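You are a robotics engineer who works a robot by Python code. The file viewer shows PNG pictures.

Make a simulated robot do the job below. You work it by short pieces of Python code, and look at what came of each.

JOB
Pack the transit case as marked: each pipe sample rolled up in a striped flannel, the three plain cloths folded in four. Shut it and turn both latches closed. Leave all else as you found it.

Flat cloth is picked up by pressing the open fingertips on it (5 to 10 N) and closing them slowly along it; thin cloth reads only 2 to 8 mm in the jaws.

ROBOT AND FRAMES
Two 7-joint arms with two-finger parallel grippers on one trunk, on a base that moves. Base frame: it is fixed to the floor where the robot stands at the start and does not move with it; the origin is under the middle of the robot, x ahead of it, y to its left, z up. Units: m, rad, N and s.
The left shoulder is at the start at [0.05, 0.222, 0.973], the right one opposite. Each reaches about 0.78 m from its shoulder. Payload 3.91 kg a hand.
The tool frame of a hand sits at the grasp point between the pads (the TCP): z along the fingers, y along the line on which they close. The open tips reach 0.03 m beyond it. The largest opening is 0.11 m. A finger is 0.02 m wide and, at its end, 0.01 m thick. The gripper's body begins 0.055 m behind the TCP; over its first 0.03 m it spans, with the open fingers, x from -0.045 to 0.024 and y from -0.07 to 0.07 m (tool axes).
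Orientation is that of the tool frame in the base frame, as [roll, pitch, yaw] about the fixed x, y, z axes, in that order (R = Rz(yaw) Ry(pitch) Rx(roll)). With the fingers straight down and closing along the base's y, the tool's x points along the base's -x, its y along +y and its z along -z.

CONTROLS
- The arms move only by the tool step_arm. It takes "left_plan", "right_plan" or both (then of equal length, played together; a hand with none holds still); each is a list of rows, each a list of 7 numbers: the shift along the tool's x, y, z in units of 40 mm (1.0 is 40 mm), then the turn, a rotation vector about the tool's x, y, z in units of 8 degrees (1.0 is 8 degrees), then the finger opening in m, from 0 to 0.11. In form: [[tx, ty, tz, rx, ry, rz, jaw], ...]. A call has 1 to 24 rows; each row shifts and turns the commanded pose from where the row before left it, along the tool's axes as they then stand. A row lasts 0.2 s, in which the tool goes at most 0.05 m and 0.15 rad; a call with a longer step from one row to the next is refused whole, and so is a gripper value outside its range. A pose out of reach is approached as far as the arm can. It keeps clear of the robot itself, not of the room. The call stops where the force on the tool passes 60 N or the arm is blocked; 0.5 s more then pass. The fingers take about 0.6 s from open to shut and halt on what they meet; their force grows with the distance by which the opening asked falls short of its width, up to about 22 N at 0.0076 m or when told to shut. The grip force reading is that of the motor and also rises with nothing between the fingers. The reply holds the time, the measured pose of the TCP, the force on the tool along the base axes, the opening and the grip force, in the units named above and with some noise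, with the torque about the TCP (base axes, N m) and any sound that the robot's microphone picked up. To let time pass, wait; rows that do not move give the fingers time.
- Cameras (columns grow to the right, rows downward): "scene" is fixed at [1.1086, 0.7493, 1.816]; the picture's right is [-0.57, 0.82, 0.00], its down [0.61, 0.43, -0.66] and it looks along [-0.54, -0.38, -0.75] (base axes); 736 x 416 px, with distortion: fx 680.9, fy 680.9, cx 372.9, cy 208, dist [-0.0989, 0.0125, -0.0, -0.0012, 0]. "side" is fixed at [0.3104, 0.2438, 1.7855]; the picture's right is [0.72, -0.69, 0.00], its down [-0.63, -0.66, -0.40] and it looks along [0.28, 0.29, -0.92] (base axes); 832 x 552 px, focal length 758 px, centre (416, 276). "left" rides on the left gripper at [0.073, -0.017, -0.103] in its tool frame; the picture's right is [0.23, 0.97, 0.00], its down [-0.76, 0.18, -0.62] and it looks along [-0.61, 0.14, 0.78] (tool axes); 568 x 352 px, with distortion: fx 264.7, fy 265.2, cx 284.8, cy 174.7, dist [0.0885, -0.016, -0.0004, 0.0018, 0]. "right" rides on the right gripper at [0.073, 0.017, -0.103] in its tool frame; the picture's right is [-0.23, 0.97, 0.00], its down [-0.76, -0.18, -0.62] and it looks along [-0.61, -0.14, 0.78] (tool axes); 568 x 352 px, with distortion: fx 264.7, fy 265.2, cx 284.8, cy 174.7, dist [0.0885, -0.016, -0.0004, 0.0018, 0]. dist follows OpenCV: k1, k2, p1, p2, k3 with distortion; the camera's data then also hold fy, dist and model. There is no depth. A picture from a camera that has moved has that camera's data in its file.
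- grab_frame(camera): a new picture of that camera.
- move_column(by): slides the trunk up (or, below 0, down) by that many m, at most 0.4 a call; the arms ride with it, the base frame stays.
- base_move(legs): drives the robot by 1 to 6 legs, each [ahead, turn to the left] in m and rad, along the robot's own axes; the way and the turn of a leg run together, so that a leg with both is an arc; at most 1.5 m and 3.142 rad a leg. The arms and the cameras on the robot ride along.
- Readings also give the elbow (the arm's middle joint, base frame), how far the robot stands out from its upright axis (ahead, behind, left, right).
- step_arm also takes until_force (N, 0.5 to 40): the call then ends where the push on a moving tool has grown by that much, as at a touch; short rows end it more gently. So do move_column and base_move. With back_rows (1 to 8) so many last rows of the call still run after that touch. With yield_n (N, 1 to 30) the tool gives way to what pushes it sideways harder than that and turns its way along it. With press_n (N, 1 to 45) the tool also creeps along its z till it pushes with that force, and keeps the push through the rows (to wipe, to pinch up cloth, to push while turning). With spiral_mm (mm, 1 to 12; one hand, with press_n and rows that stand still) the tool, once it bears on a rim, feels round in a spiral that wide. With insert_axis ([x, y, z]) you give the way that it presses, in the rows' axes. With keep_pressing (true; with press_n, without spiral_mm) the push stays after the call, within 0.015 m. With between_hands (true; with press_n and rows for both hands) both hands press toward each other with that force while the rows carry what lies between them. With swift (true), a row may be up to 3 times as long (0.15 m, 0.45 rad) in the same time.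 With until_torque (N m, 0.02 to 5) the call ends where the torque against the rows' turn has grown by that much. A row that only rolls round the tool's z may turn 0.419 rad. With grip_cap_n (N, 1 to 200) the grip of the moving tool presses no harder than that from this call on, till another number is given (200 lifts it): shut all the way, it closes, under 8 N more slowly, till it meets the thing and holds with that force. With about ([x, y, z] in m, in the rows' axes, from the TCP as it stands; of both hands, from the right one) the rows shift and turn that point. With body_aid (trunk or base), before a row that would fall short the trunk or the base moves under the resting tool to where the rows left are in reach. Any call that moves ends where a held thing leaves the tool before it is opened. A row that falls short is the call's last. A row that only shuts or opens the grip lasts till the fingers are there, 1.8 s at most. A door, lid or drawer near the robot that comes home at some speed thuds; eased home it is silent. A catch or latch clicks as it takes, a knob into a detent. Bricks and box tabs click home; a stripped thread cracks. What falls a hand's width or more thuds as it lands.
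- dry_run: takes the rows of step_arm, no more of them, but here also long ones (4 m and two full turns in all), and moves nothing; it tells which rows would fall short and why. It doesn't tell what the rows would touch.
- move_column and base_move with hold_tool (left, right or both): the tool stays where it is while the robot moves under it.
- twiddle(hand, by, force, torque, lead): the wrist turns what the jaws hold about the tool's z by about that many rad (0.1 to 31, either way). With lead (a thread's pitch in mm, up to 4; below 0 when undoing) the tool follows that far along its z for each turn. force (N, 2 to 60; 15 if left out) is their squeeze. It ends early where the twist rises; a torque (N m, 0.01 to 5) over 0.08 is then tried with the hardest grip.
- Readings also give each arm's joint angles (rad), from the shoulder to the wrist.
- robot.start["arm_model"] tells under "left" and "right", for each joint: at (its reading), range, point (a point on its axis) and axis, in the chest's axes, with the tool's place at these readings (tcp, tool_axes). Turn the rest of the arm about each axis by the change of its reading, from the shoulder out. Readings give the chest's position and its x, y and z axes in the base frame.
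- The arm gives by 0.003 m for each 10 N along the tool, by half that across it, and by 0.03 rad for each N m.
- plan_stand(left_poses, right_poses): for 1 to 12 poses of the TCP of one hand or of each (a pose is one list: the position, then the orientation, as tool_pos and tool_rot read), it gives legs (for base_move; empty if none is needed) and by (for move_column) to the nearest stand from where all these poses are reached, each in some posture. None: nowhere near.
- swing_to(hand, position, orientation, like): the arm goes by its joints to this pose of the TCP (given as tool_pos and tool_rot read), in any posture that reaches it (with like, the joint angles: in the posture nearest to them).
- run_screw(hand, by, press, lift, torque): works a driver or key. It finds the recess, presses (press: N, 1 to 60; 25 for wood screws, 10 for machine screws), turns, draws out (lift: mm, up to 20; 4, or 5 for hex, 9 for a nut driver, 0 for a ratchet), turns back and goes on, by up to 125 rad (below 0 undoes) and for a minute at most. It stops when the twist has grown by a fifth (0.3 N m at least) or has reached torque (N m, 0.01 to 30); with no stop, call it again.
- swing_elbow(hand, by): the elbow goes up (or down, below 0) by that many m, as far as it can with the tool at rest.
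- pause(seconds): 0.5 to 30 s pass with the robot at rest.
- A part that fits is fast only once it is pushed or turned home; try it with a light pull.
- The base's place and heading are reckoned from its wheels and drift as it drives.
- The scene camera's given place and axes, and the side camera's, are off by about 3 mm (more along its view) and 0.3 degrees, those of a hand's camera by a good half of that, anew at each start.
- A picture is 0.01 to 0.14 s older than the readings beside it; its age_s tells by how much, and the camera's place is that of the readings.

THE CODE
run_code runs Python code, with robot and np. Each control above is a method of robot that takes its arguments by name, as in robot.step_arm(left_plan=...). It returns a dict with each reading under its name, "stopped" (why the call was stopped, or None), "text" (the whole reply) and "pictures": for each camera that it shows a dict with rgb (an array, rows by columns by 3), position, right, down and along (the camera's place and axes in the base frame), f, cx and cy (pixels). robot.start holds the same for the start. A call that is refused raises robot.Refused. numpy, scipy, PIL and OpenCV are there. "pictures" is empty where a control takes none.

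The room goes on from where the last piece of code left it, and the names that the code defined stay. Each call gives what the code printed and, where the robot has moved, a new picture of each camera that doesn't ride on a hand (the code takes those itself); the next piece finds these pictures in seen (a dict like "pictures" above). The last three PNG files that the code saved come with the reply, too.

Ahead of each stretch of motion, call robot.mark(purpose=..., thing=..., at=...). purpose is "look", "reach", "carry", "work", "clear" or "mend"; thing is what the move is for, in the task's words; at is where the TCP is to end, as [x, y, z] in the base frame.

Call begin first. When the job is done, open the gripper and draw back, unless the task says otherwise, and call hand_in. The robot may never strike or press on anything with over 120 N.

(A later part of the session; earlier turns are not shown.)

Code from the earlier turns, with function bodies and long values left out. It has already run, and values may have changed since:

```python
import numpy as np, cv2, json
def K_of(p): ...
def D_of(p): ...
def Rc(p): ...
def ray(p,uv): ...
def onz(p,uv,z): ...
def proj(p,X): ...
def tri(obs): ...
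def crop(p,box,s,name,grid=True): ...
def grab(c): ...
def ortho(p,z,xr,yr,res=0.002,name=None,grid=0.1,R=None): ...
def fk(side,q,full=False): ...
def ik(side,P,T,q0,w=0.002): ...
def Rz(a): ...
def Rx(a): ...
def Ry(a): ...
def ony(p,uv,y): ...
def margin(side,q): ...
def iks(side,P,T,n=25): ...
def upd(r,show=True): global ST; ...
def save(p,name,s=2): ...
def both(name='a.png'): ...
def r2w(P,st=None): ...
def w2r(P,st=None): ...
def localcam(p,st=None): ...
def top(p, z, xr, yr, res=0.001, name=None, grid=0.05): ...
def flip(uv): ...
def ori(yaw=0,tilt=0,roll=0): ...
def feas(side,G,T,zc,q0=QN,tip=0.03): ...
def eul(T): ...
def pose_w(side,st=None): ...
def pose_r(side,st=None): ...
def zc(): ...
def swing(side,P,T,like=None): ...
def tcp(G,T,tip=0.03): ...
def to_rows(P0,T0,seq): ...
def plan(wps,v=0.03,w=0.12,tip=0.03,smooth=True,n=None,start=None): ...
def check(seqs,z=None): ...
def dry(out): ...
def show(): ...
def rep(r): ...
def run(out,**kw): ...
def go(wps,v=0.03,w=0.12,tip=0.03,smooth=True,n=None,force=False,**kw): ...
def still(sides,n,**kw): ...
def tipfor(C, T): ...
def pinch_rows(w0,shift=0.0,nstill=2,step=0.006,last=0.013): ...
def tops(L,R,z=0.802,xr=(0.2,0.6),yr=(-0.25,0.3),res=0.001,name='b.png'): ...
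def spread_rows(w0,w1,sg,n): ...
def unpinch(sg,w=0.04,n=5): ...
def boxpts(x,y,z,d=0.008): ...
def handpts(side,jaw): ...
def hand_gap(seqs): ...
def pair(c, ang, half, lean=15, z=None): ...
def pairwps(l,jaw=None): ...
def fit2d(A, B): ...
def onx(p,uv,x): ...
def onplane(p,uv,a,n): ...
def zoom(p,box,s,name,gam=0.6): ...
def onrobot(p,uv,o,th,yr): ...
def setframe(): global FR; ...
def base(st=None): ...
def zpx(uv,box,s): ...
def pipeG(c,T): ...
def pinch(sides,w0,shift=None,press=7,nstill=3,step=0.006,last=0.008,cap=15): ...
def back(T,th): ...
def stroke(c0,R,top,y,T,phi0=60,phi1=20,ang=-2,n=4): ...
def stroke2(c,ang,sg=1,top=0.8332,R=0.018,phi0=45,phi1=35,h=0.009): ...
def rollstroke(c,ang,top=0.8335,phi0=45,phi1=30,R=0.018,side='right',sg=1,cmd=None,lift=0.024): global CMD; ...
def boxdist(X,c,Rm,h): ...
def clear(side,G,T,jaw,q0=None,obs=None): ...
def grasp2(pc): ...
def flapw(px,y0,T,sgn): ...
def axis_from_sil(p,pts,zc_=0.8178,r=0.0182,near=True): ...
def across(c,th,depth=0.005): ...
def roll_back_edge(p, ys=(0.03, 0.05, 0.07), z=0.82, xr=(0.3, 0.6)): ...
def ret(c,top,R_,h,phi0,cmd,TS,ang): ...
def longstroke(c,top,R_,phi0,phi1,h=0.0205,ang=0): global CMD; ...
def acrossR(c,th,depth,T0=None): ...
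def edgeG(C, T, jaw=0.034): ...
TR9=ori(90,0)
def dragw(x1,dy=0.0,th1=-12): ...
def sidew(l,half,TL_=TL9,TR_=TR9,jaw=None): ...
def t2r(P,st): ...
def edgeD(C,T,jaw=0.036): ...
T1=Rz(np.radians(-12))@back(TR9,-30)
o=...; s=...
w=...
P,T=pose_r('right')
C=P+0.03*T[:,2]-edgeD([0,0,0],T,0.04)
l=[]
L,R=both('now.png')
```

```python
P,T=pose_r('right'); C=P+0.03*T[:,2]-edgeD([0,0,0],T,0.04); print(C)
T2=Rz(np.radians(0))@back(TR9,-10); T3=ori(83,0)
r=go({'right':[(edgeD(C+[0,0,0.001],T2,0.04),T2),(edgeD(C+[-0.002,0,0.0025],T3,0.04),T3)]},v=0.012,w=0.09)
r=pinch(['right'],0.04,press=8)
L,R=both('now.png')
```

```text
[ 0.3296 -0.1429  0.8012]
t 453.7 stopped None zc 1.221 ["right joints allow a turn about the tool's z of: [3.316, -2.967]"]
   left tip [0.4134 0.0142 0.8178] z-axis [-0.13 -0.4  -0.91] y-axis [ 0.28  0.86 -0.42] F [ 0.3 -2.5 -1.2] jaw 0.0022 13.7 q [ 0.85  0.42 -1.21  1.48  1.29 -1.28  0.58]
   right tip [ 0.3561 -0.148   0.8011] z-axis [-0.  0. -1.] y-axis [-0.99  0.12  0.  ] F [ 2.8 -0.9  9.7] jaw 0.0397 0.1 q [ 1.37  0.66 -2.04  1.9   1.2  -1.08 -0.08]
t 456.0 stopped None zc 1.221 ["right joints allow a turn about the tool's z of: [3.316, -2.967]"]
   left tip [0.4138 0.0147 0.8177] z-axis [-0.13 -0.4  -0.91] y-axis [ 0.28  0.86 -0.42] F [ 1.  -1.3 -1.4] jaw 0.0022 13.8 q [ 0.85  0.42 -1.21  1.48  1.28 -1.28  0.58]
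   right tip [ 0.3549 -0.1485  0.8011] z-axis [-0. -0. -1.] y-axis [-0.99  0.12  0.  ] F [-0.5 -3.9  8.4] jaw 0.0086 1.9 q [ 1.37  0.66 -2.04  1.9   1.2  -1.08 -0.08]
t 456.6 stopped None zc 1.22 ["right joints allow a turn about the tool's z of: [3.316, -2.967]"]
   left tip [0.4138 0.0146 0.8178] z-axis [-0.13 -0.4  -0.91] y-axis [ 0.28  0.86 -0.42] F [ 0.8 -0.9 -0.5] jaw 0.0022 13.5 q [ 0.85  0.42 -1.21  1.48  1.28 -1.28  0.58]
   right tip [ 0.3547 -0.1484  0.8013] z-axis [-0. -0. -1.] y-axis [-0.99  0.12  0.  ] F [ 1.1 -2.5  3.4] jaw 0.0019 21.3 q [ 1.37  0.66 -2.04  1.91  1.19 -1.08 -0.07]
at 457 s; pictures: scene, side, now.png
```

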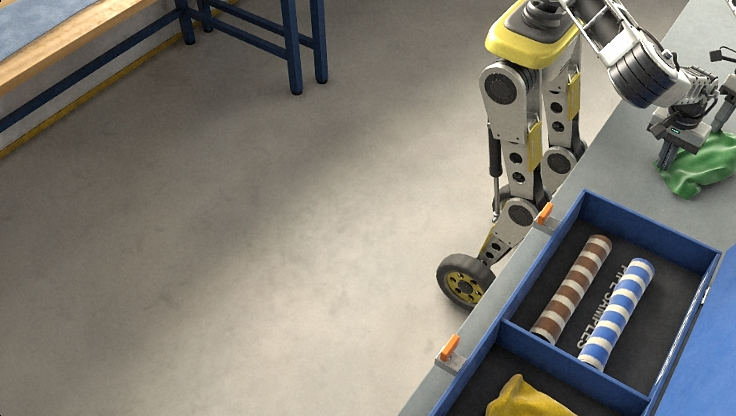

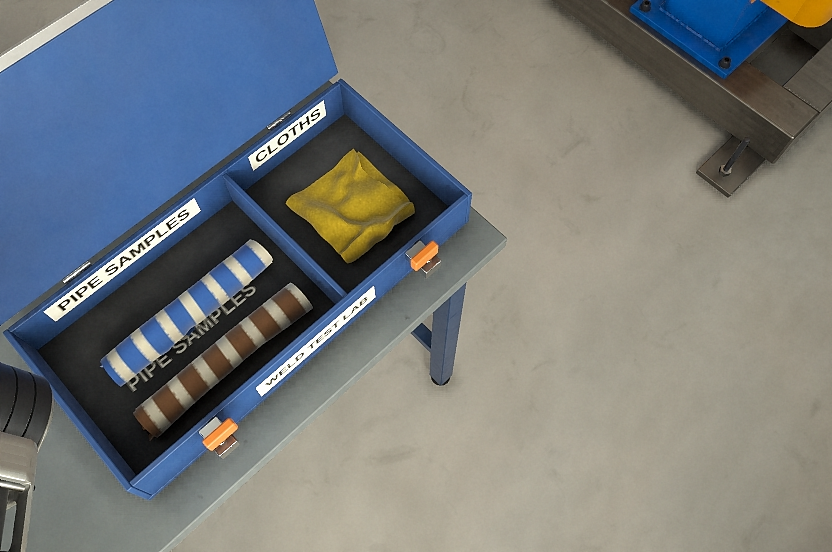

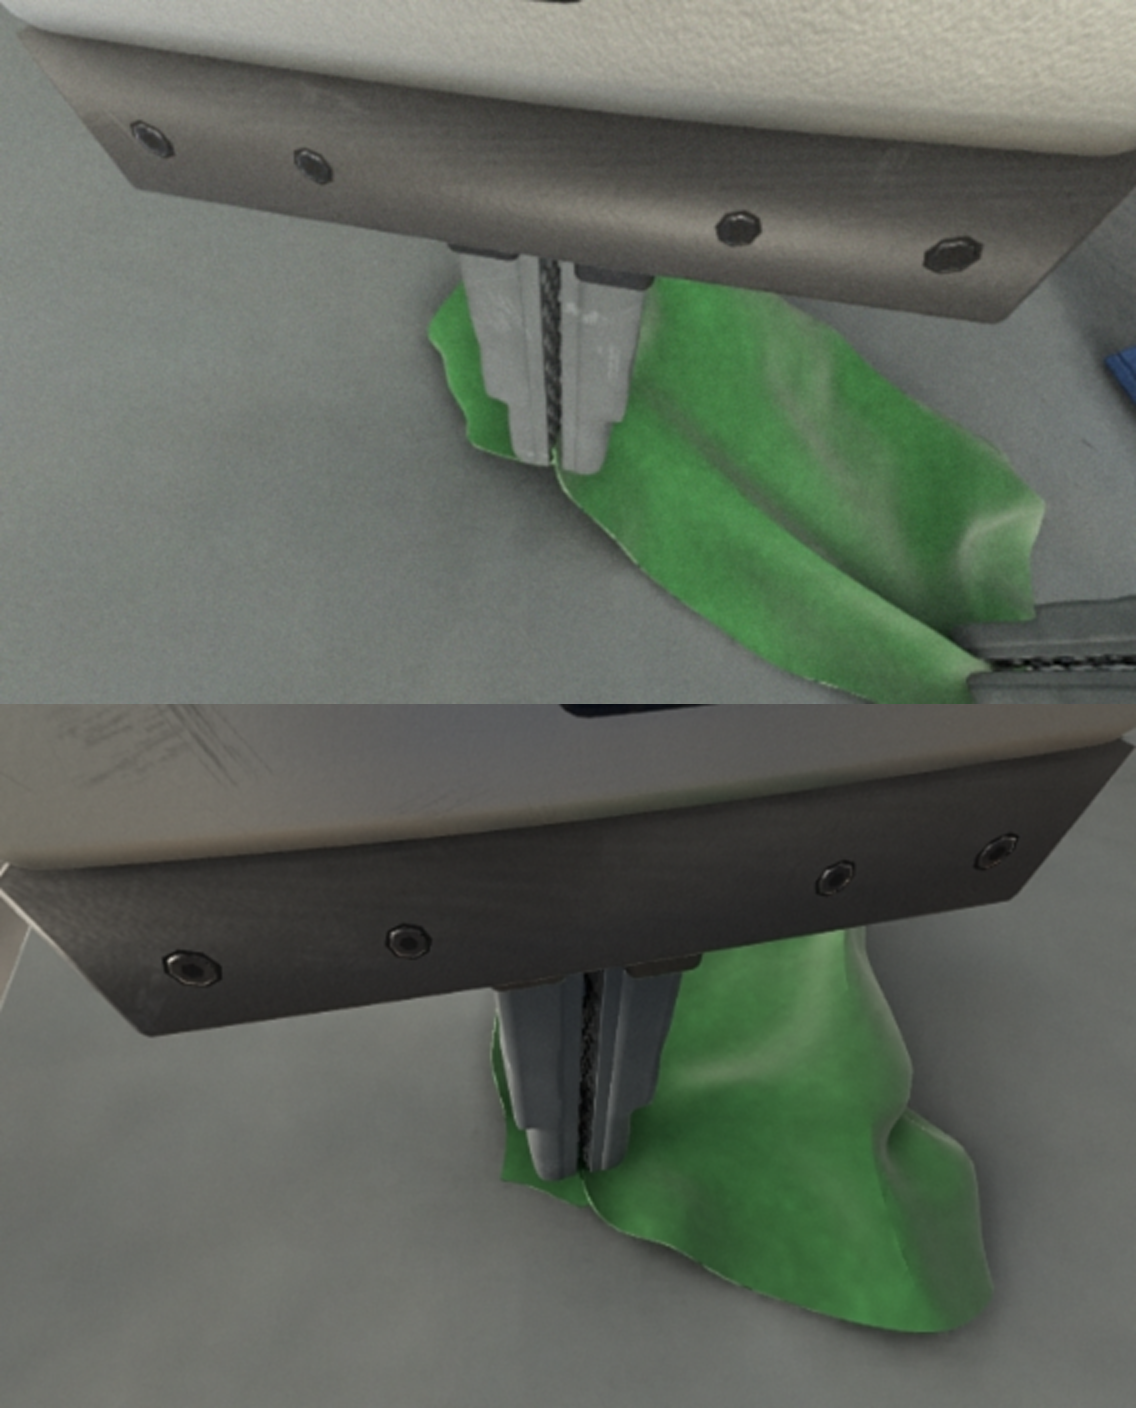

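```python
def two(c,ang,d,TLl,TRr):
    u=np.array([np.cos(np.radians(ang)),np.sin(np.radians(ang)),0]); c=np.array(c,float)
    return (c+u*d/2,TLl),(c-u*d/2,TRr)
pts=[([0.40,-0.06,0.86],73,0.172,ori(-15,3,-20),ori(86,4)),([0.46,-0.02,0.98],82,0.172,ori(-6,12,-15),back(ori(94,8),-10)),([0.54,0.0,1.09],90,0.172,ori(0,22,-12),back(ori(100,10),-20))]
w={'left':[two(*p)[0] for p in pts],'right':[two(*p)[1] for p in pts]}
o,s=plan(w,v=0.025,w=0.1); print(check(s),hand_gap(s)); print(dry(o))
```

```text
{'left': (np.float64(0.0), np.float64(0.38), array([ 1.35,  0.51, -1.03,  1.66,  1.17, -1.63,  0.97])), 'right': (np.float64(0.0), np.float64(0.53), array([ 1.83,  0.55, -1.68,  1.58,  1.61, -1.28, -0.72]))} [0.078 0.078 0.078 0.079 0.08  0.081 0.081 0.082 0.082 0.082 0.081 0.081 0.08  0.08  0.079]
every row is in reach
at 457 s; pictures: scene, side
```

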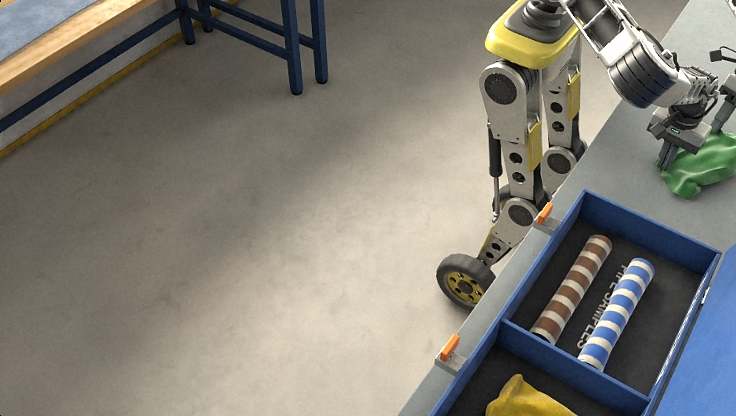

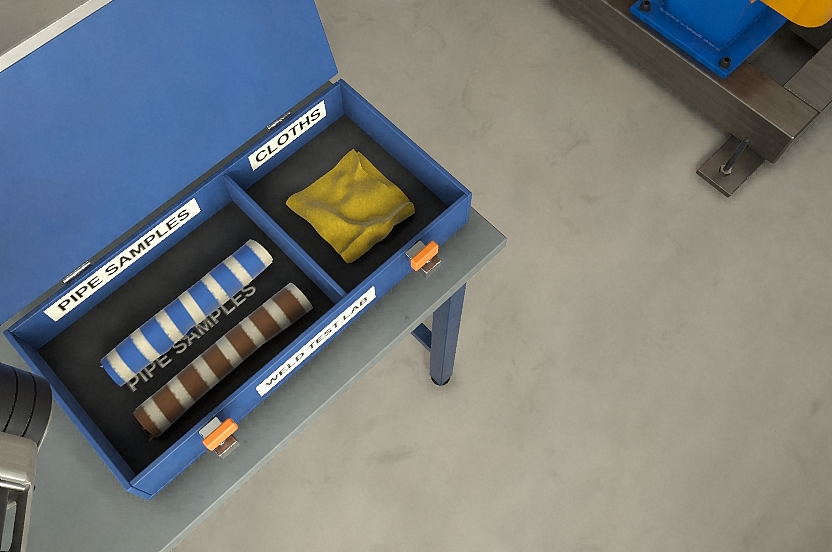

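```python
pts=[([0.40,-0.06,0.86],73,0.172,ori(-15,2,-20),ori(86,4)),([0.46,-0.02,0.98],82,0.172,ori(-6,5,-15),back(ori(94,8),-3)),([0.545,0.0,1.095],90,0.172,ori(0,10,-12),back(ori(100,10),-8))]
w={'left':[two(*p)[0] for p in pts],'right':[two(*p)[1] for p in pts]}
robot.mark(purpose='mend',thing='green cloth',at=r2w([0.545,0.086,1.125]).tolist())
r=go(w,v=0.025,w=0.1)
L,R=both('now.png')
```

```text
t 460.3 stopped None zc 1.221 ["left joints allow a turn about the tool's z of: [3.84, -2.269]", "right joints allow a turn about the tool's z of: [4.014, -2.094]"]
   left tip [0.5462 0.0871 1.0944] z-axis [ 0.17 -0.21 -0.96] y-axis [ 0.04  0.98 -0.21] F [-1.2 -0.8 -1.3] jaw 0.0022 13.6 q [ 1.42  0.41 -1.03  1.39  1.33 -1.74  0.87]
   right tip [ 0.5449 -0.0879  1.093 ] z-axis [ 0.11  0.17 -0.98] y-axis [-0.98 -0.17 -0.14] F [ 2.  -2.5 -1.5] jaw 0.0021 13.6 q [ 1.79  0.44 -1.63  1.31  1.79 -1.45 -0.89]
at 460 s; pictures: scene, side, now.png
```

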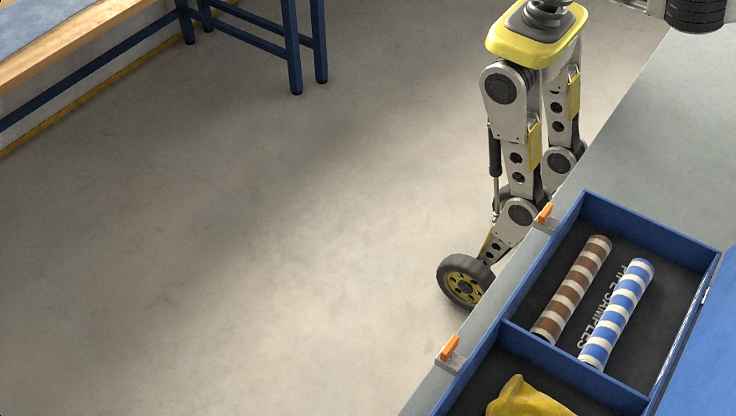

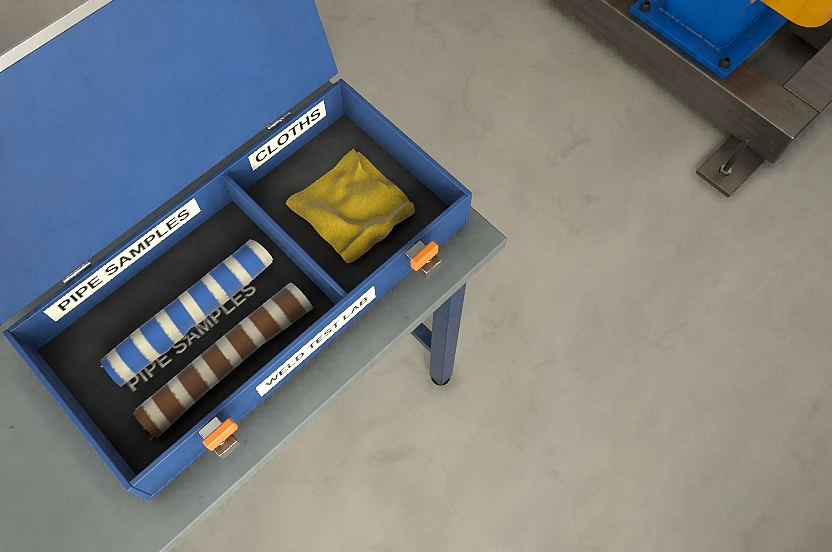

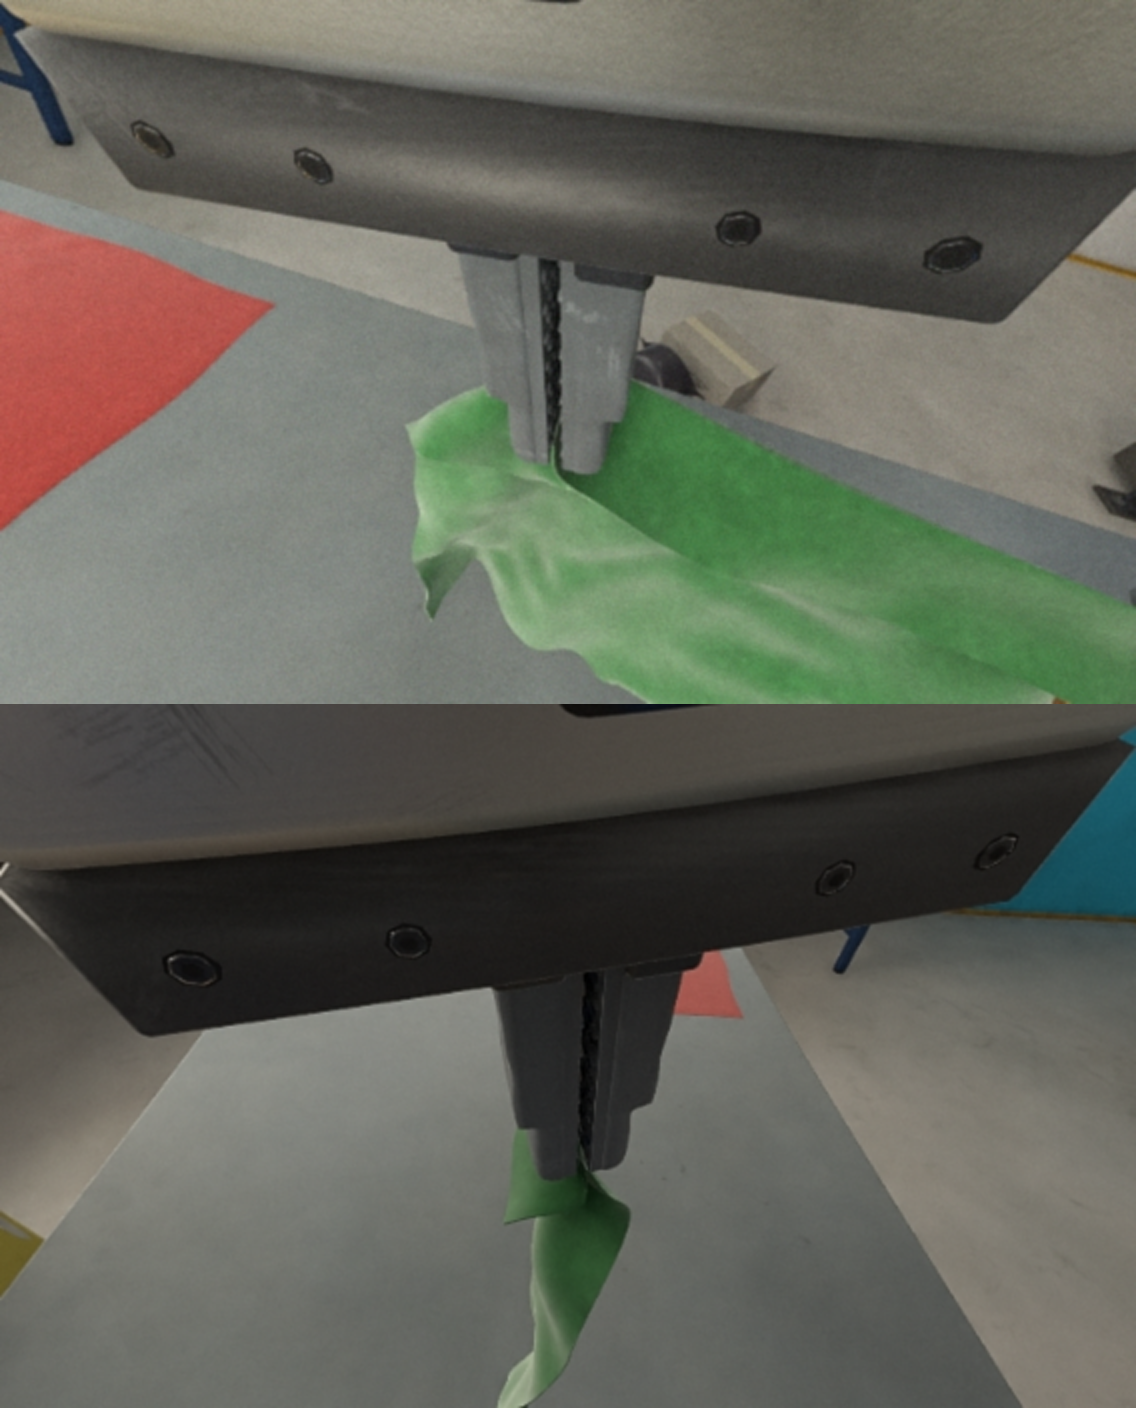

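```python
def avg(c,n=3):
    ps=[grab(c) for i in range(n)]; a=dict(ps[-1]); a['rgb']=np.mean([p['rgb'] for p in ps],axis=0).astype('u1'); return a
L=avg('left'); zoom(L,(185,175,345,352),6,'lz.png',gam=1.2)
R=avg('right'); zoom(R,(220,190,340,352),6,'rz.png',gam=0.7)
```

```text
at 464 s; pictures: lz.png, rz.png
```

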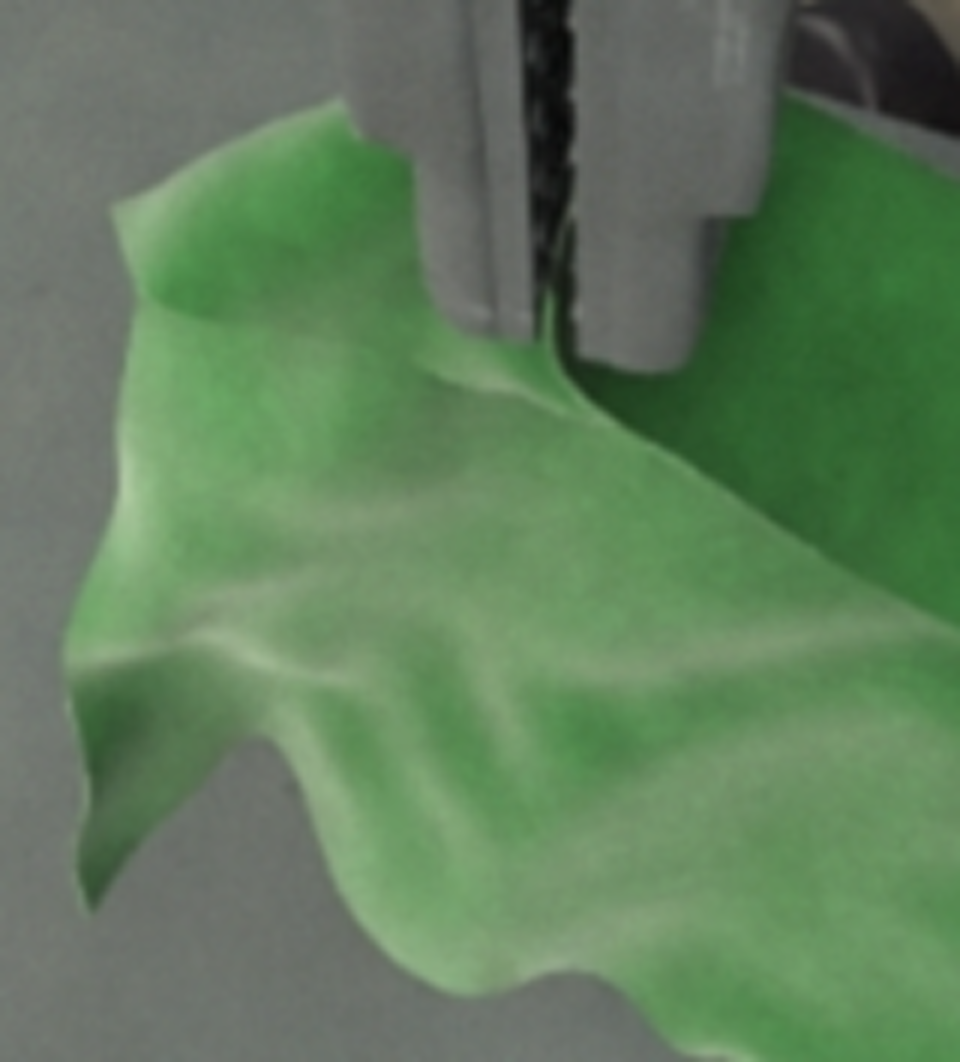

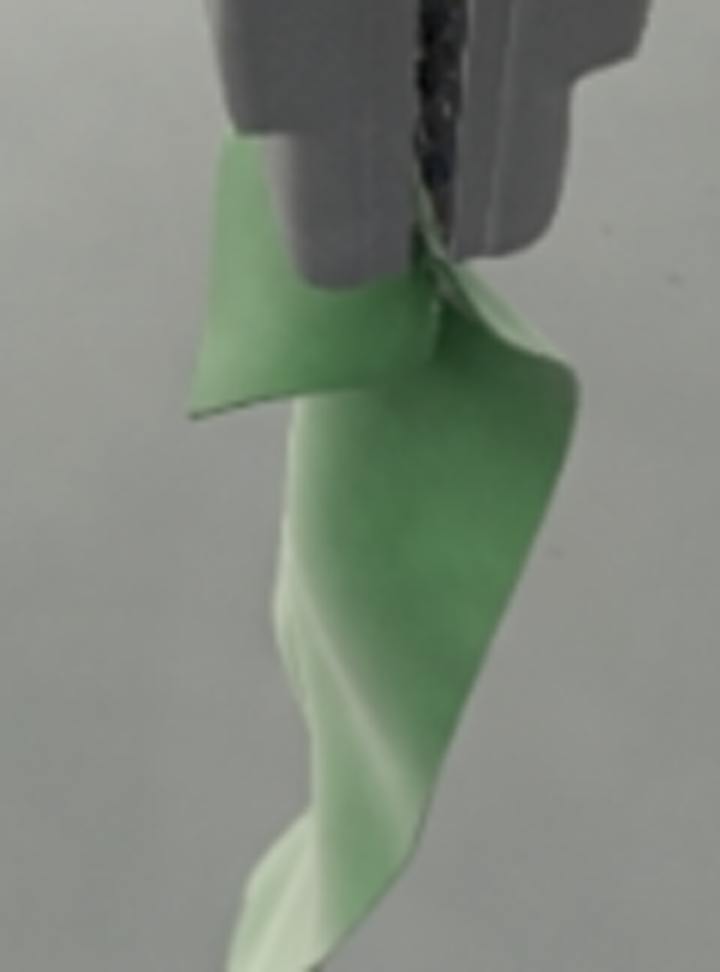

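```python
Ll=localcam(L); bx=(185,175,345,352); print(Ll['position'])
for nm,uv in [('tip',(90,910)),('kink',(70,670)),('notch',(260,735)),('hem1',(470,995)),('hem2',(580,970)),('hem3',(720,1055)),('top',(115,210)),('top2',(140,300)),('s',(120,480))]:
    print(nm,[onz(Ll,zpx(uv,bx,6),z).round(3).tolist() for z in (0.83,0.86,0.92,1.0,1.05)])
```

```text
[0.4514 0.098  1.2142]
tip [[0.561, 0.13, 0.83], [0.552, 0.127, 0.86], [0.535, 0.122, 0.92], [0.512, 0.116, 1.0], [0.498, 0.112, 1.05]]
kink [[0.604, 0.154, 0.83], [0.592, 0.15, 0.86], [0.568, 0.141, 0.92], [0.536, 0.129, 1.0], [0.517, 0.122, 1.05]]
notch [[0.602, 0.109, 0.83], [0.59, 0.108, 0.86], [0.567, 0.106, 0.92], [0.535, 0.104, 1.0], [0.516, 0.103, 1.05]]
hem1 [[0.565, 0.049, 0.83], [0.556, 0.053, 0.86], [0.539, 0.06, 0.92], [0.515, 0.071, 1.0], [0.5, 0.077, 1.05]]
hem2 [[0.576, 0.026, 0.83], [0.566, 0.032, 0.86], [0.547, 0.043, 0.92], [0.521, 0.058, 1.0], [0.505, 0.067, 1.05]]
hem3 [[0.569, -0.006, 0.83], [0.56, 0.002, 0.86], [0.541, 0.018, 0.92], [0.517, 0.04, 1.0], [0.502, 0.053, 1.05]]
top [[0.727, 0.197, 0.83], [0.705, 0.189, 0.86], [0.662, 0.174, 0.92], [0.605, 0.153, 1.0], [0.569, 0.14, 1.05]]
top2 [[0.701, 0.179, 0.83], [0.681, 0.172, 0.86], [0.642, 0.16, 0.92], [0.59, 0.143, 1.0], [0.558, 0.132, 1.05]]
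s [[0.65, 0.163, 0.83], [0.634, 0.158, 0.86], [0.603, 0.147, 0.92], [0.562, 0.134, 1.0], [0.536, 0.126, 1.05]]
at 464 s; pictures: none, as the robot has not moved
```

```python
pts=[([0.60,0.035,1.092],90,0.173,ori(0,18,-12),back(ori(100,10),-16)),
     ([0.565,0.03,1.06],90,0.173,ori(0,18,-12),back(ori(100,10),-16)),
     ([0.48,0.02,0.99],90,0.173,ori(0,15,-10),back(ori(100,10),-14)),
     ([0.385,0.015,0.90],90,0.173,ori(0,10,-8),back(ori(100,8),-10)),
     ([0.325,0.015,0.848],90,0.173,ori(0,8,-8),back(ori(100,6),-8))]
w={'left':[two(*p)[0] for p in pts],'right':[two(*p)[1] for p in pts]}
o,s=plan(w,v=0.03,w=0.1); print(check(s),hand_gap(s)); d=dry(o); print(d)
if 'every row' in d:
    robot.mark(purpose='mend',thing='green cloth',at=r2w([0.325,0.1,0.878]).tolist())
    r=run(o)
    L,R=both('now.png'); tops(L,R,z=0.802,xr=(0.28,0.66),yr=(-0.16,0.24),res=0.0006)
```

```text
{'left': (np.float64(0.0), np.float64(0.33), array([ 0.79,  0.75, -1.34,  2.19,  0.82, -1.45,  1.35])), 'right': (np.float64(0.0), np.float64(0.39), array([ 1.41,  0.55, -2.  ,  2.13,  1.02, -1.14, -0.02]))} [0.081 0.08  0.08  0.08  0.079 0.078 0.078 0.077 0.075 0.073 0.071 0.069 0.068 0.066 0.065]
every row is in reach
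t 467.5 stopped None zc 1.221 ["left joints allow a turn about the tool's z of: [5.061, -2.618]", "right joints allow a turn about the tool's z of: [4.189, -3.316]"]
   left tip [0.3248 0.101  0.8475] z-axis [ 0.14 -0.14 -0.98] y-axis [ 0.02  0.99 -0.14] F [-0.6 -0.5  0.9] jaw 0.0022 13.4 q [ 0.78  0.75 -1.34  2.19  0.82 -1.45  1.35]
   right tip [ 0.324  -0.0721  0.8482] z-axis [ 0.12  0.1  -0.99] y-axis [-0.98 -0.18 -0.13] F [ 1.5 -2.5 -1.1] jaw 0.0021 12.8 q [ 1.44  0.54 -2.04  2.13  1.03 -1.1  -0.01]
at 468 s; pictures: scene, side, now.png, b.png
```

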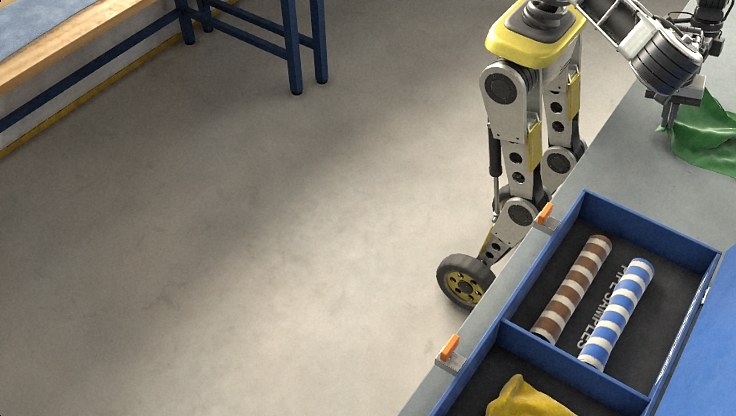

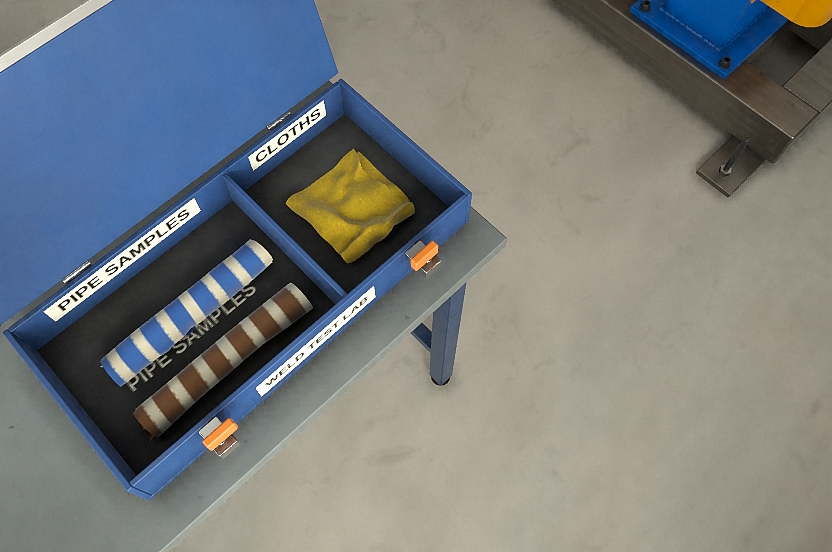

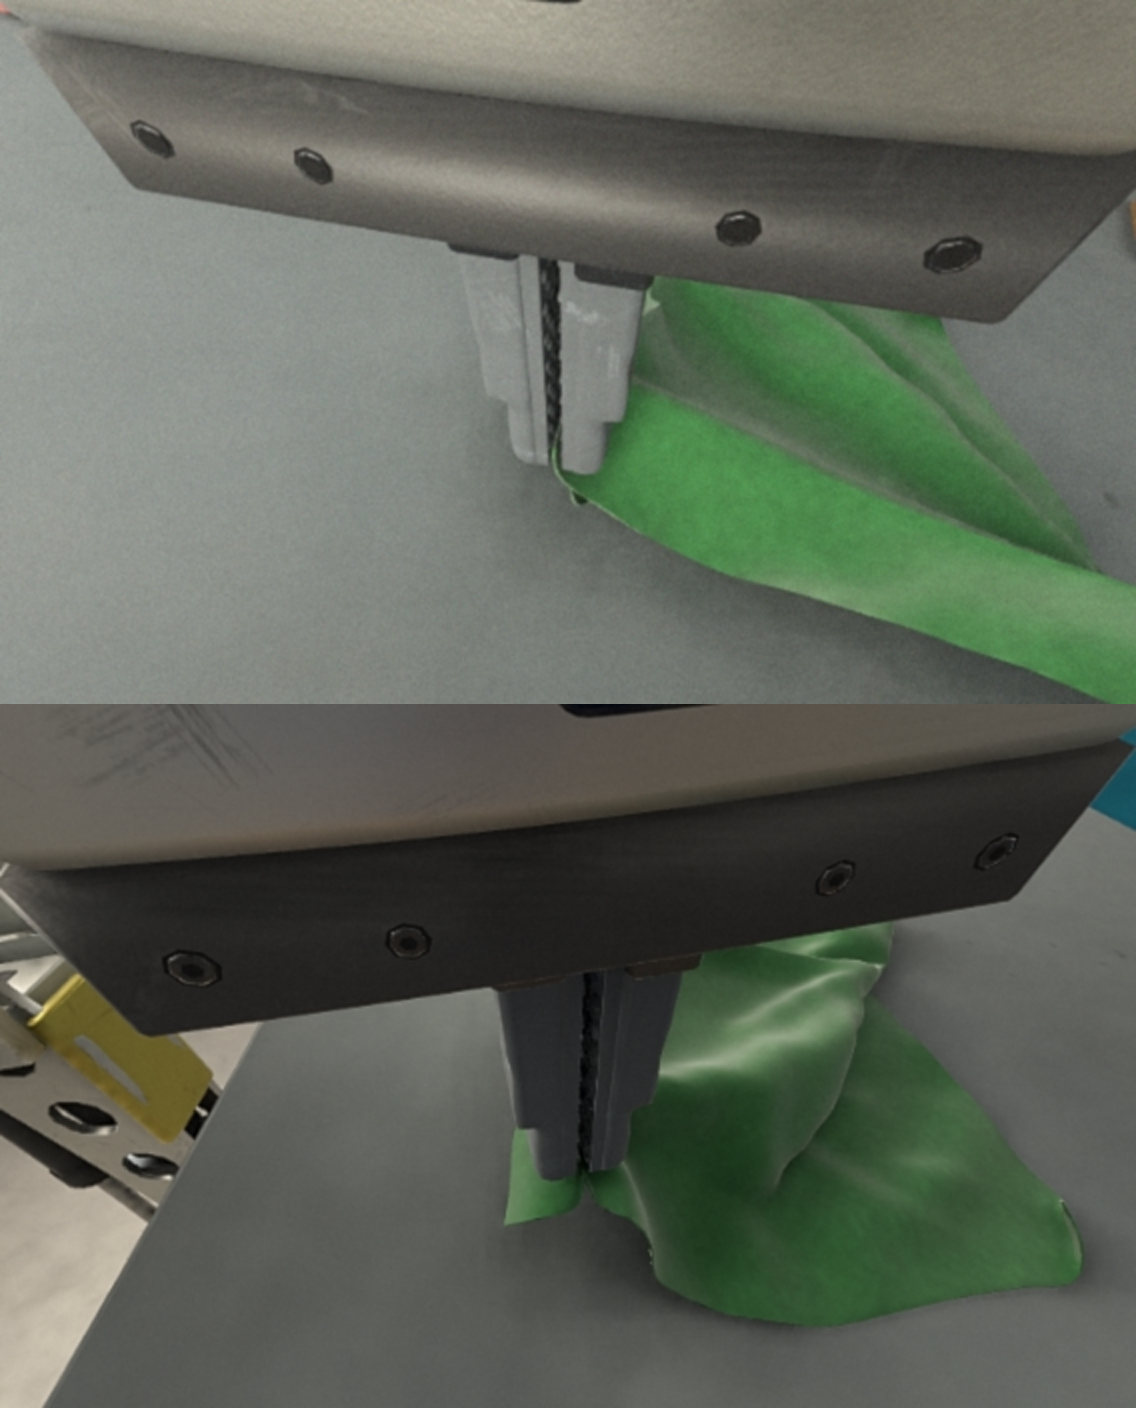

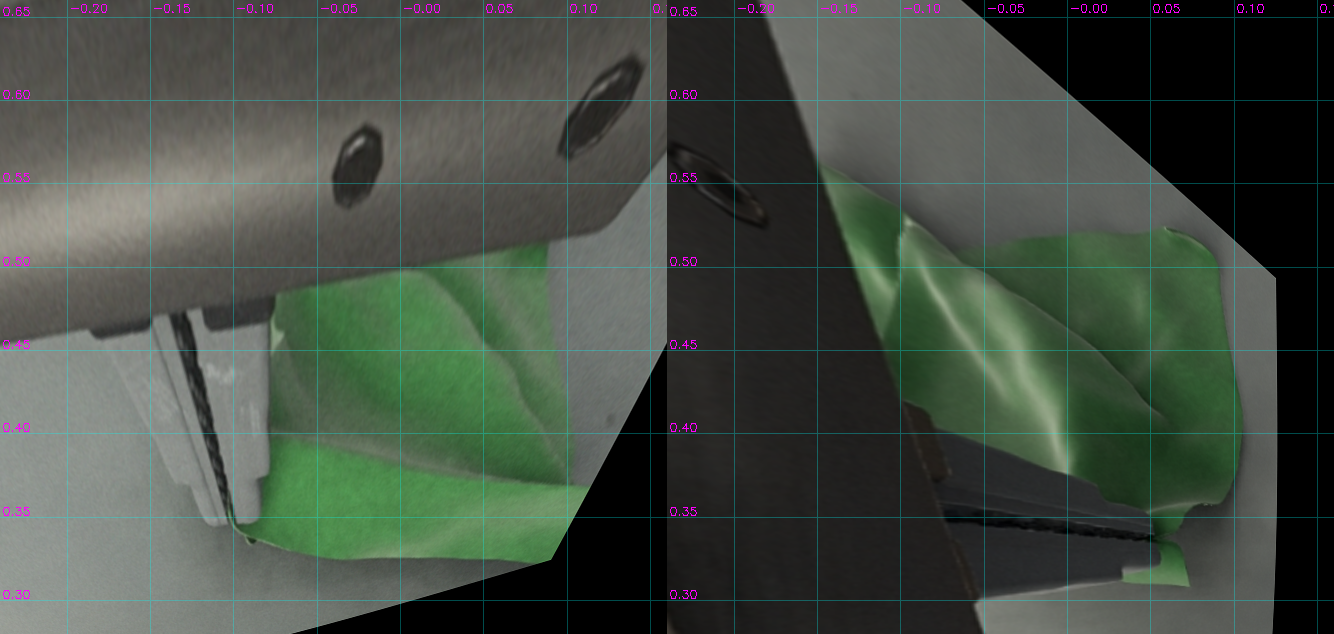

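```python
w={'left':[([0.335,0.135,0.895],ori(-5,10,10)),([0.335,0.145,0.885],ori(-5,10,15))],
   'right':[([0.335,-0.035,0.875],back(ori(100,20),-6)),([0.335,-0.025,0.87],back(ori(100,28),-6))]}
o,s=plan(w,v=0.02,w=0.1); print(check(s),hand_gap(s)); d=dry(o); print(d)
if 'every row' in d:
    robot.mark(purpose='mend',thing='green cloth corner',at=r2w([0.335,0.145,0.915]).tolist())
    r=run(o)
    L,R=both('now.png')
```

```text
{'left': (np.float64(0.0), np.float64(0.11), array([ 0.96,  0.62, -1.44,  2.19,  0.82, -1.9 ,  1.41])), 'right': (np.float64(0.0), np.float64(0.39), array([ 1.38,  0.67, -1.94,  2.06,  1.25, -0.75, -0.32]))} [0.062 0.059 0.057 0.059 0.065]
every row is in reach
t 468.9 stopped None zc 1.222 ["left joints allow a turn about the tool's z of: [4.887, -1.745]", "right joints allow a turn about the tool's z of: [3.491, -3.142]"]
   left tip [0.3356 0.1448 0.8855] z-axis [ 0.19  0.25 -0.95] y-axis [0.04 0.97 0.26] F [ 0.8 -2.8  1.7] jaw 0.0022 13.9 q [ 1.02  0.62 -1.5   2.19  0.85 -1.86  1.44]
   right tip [ 0.3366 -0.0248  0.8701] z-axis [ 0.01  0.46 -0.89] y-axis [-0.98 -0.17 -0.1 ] F [ 2.7 -1.8  0. ] jaw 0.0021 13.8 q [ 1.38  0.67 -1.93  2.05  1.25 -0.75 -0.32]
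at 469 s; pictures: scene, side, now.png
```

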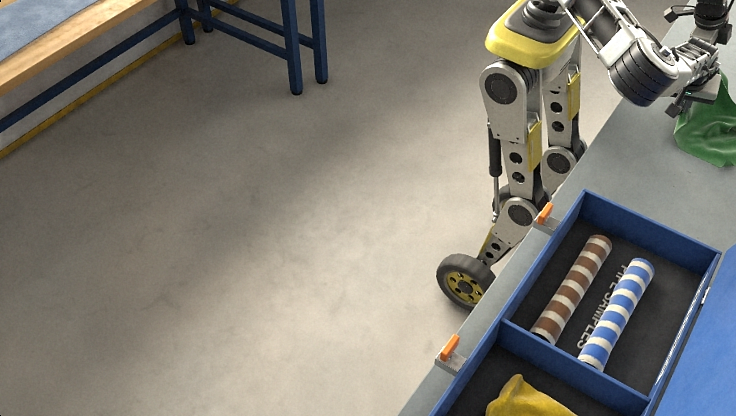

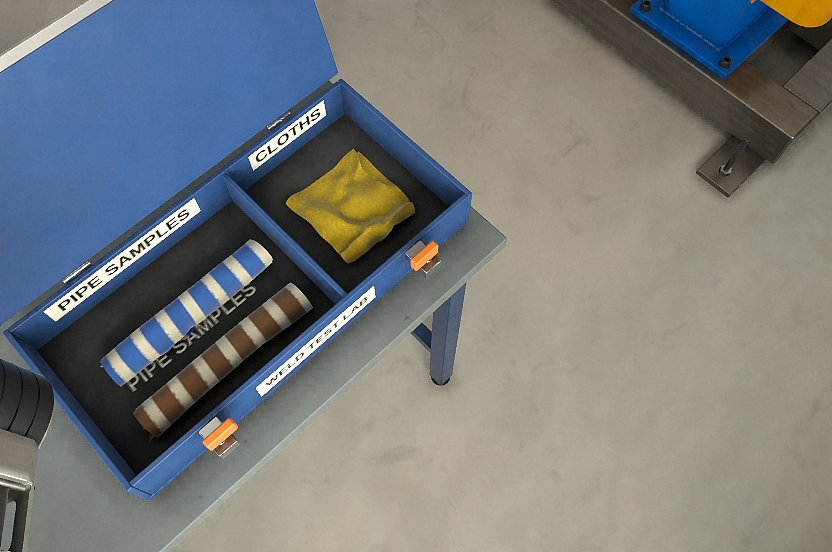

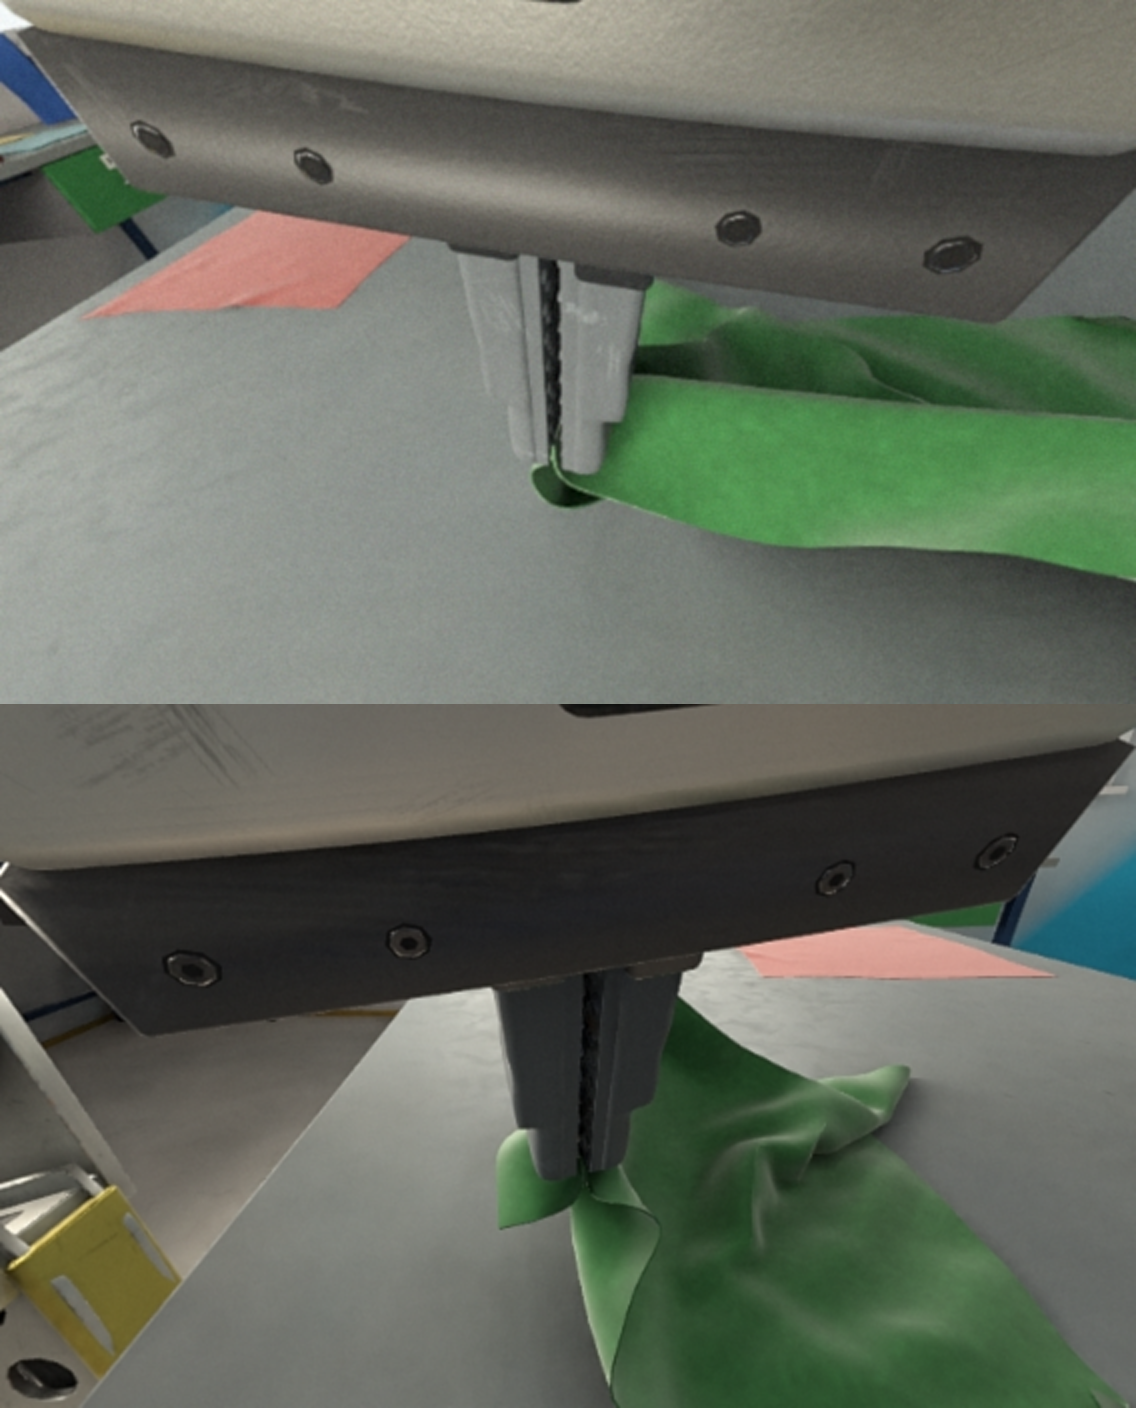

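```python
w={'left':[([0.40,0.125,0.98],ori(-35,8,5)),([0.48,0.088,1.10],ori(-85,10,0))],
   'right':[([0.40,-0.042,0.975],back(ori(100,20),-6)),([0.48,-0.078,1.10],back(ori(98,12),-6))]}
o,s=plan(w,v=0.028,w=0.12); print(check(s),hand_gap(s)); d=dry(o); print(d)
if 'every row' in d:
    robot.mark(purpose='mend',thing='green cloth corner',at=r2w([0.48,0.09,1.13]).tolist())
    r=run(o)
    L,R=both('now.png')
```

```text
{'left': (np.float64(0.0), np.float64(0.18), array([ 1.49,  0.48, -1.14,  1.54,  1.56, -1.8 , -0.43])), 'right': (np.float64(0.0), np.float64(0.46), array([ 1.87,  0.56, -1.67,  1.61,  1.86, -1.4 , -0.68]))} [0.064 0.063 0.063 0.064 0.066 0.069 0.072 0.076 0.08  0.081 0.082 0.084 0.085]
every row is in reach
t 472.3 stopped None zc 1.221 ["left joints allow a turn about the tool's z of: [2.443, -3.491]", "right joints allow a turn about the tool's z of: [4.014, -2.269]"]
   left tip [0.4799 0.0884 1.1005] z-axis [ 0.02 -0.18 -0.98] y-axis [1.   0.08 0.  ] F [-0.3 -1.6 -0.8] jaw 0.0022 13.3 q [ 1.52  0.5  -1.18  1.55  1.6  -1.77 -0.44]
   right tip [ 0.4796 -0.0763  1.1   ] z-axis [ 0.07  0.2  -0.98] y-axis [-0.98 -0.14 -0.1 ] F [ 1.  -0.8 -2.8] jaw 0.0021 13.8 q [ 1.87  0.55 -1.68  1.61  1.87 -1.4  -0.68]
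at 472 s; pictures: scene, side, now.png
```

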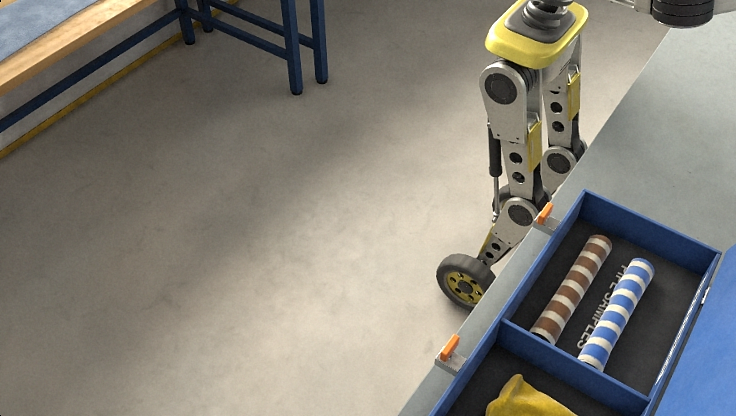

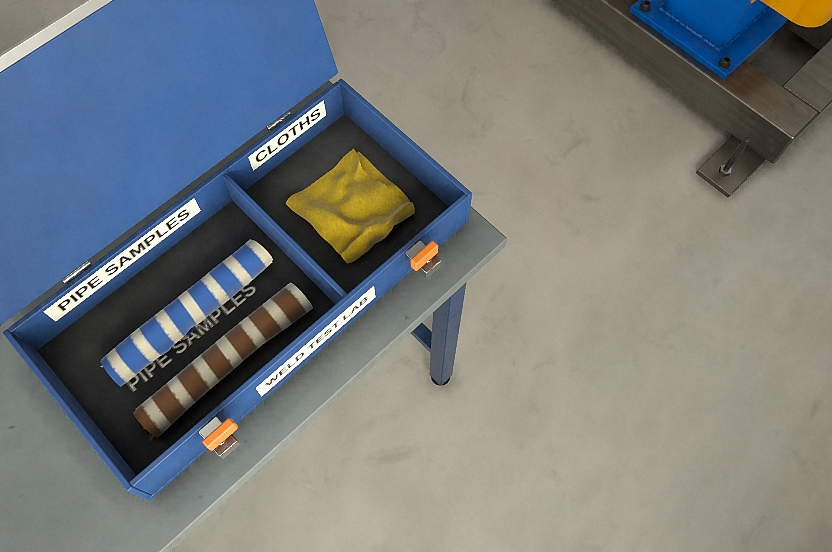

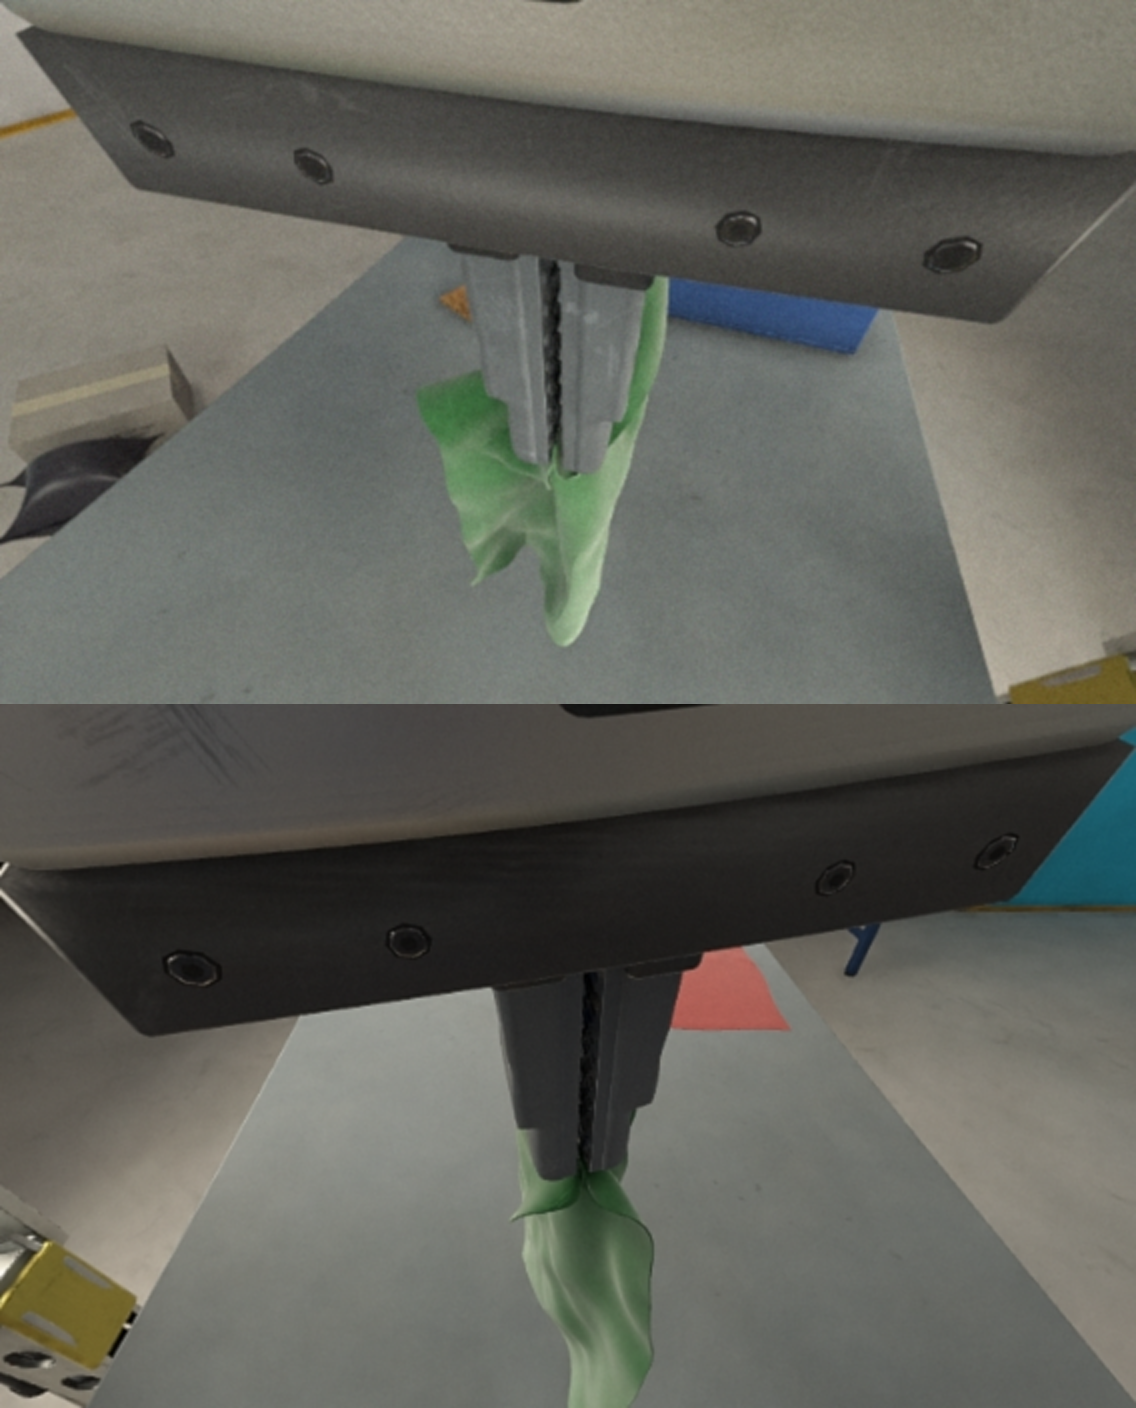

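```python
L=avg('left'); zoom(L,(195,170,345,335),7,'lz.png',gam=1.2)
R=avg('right'); zoom(R,(235,190,345,352),6,'rz.png',gam=0.7)
```

```text
at 476 s; pictures: lz.png, rz.png
```

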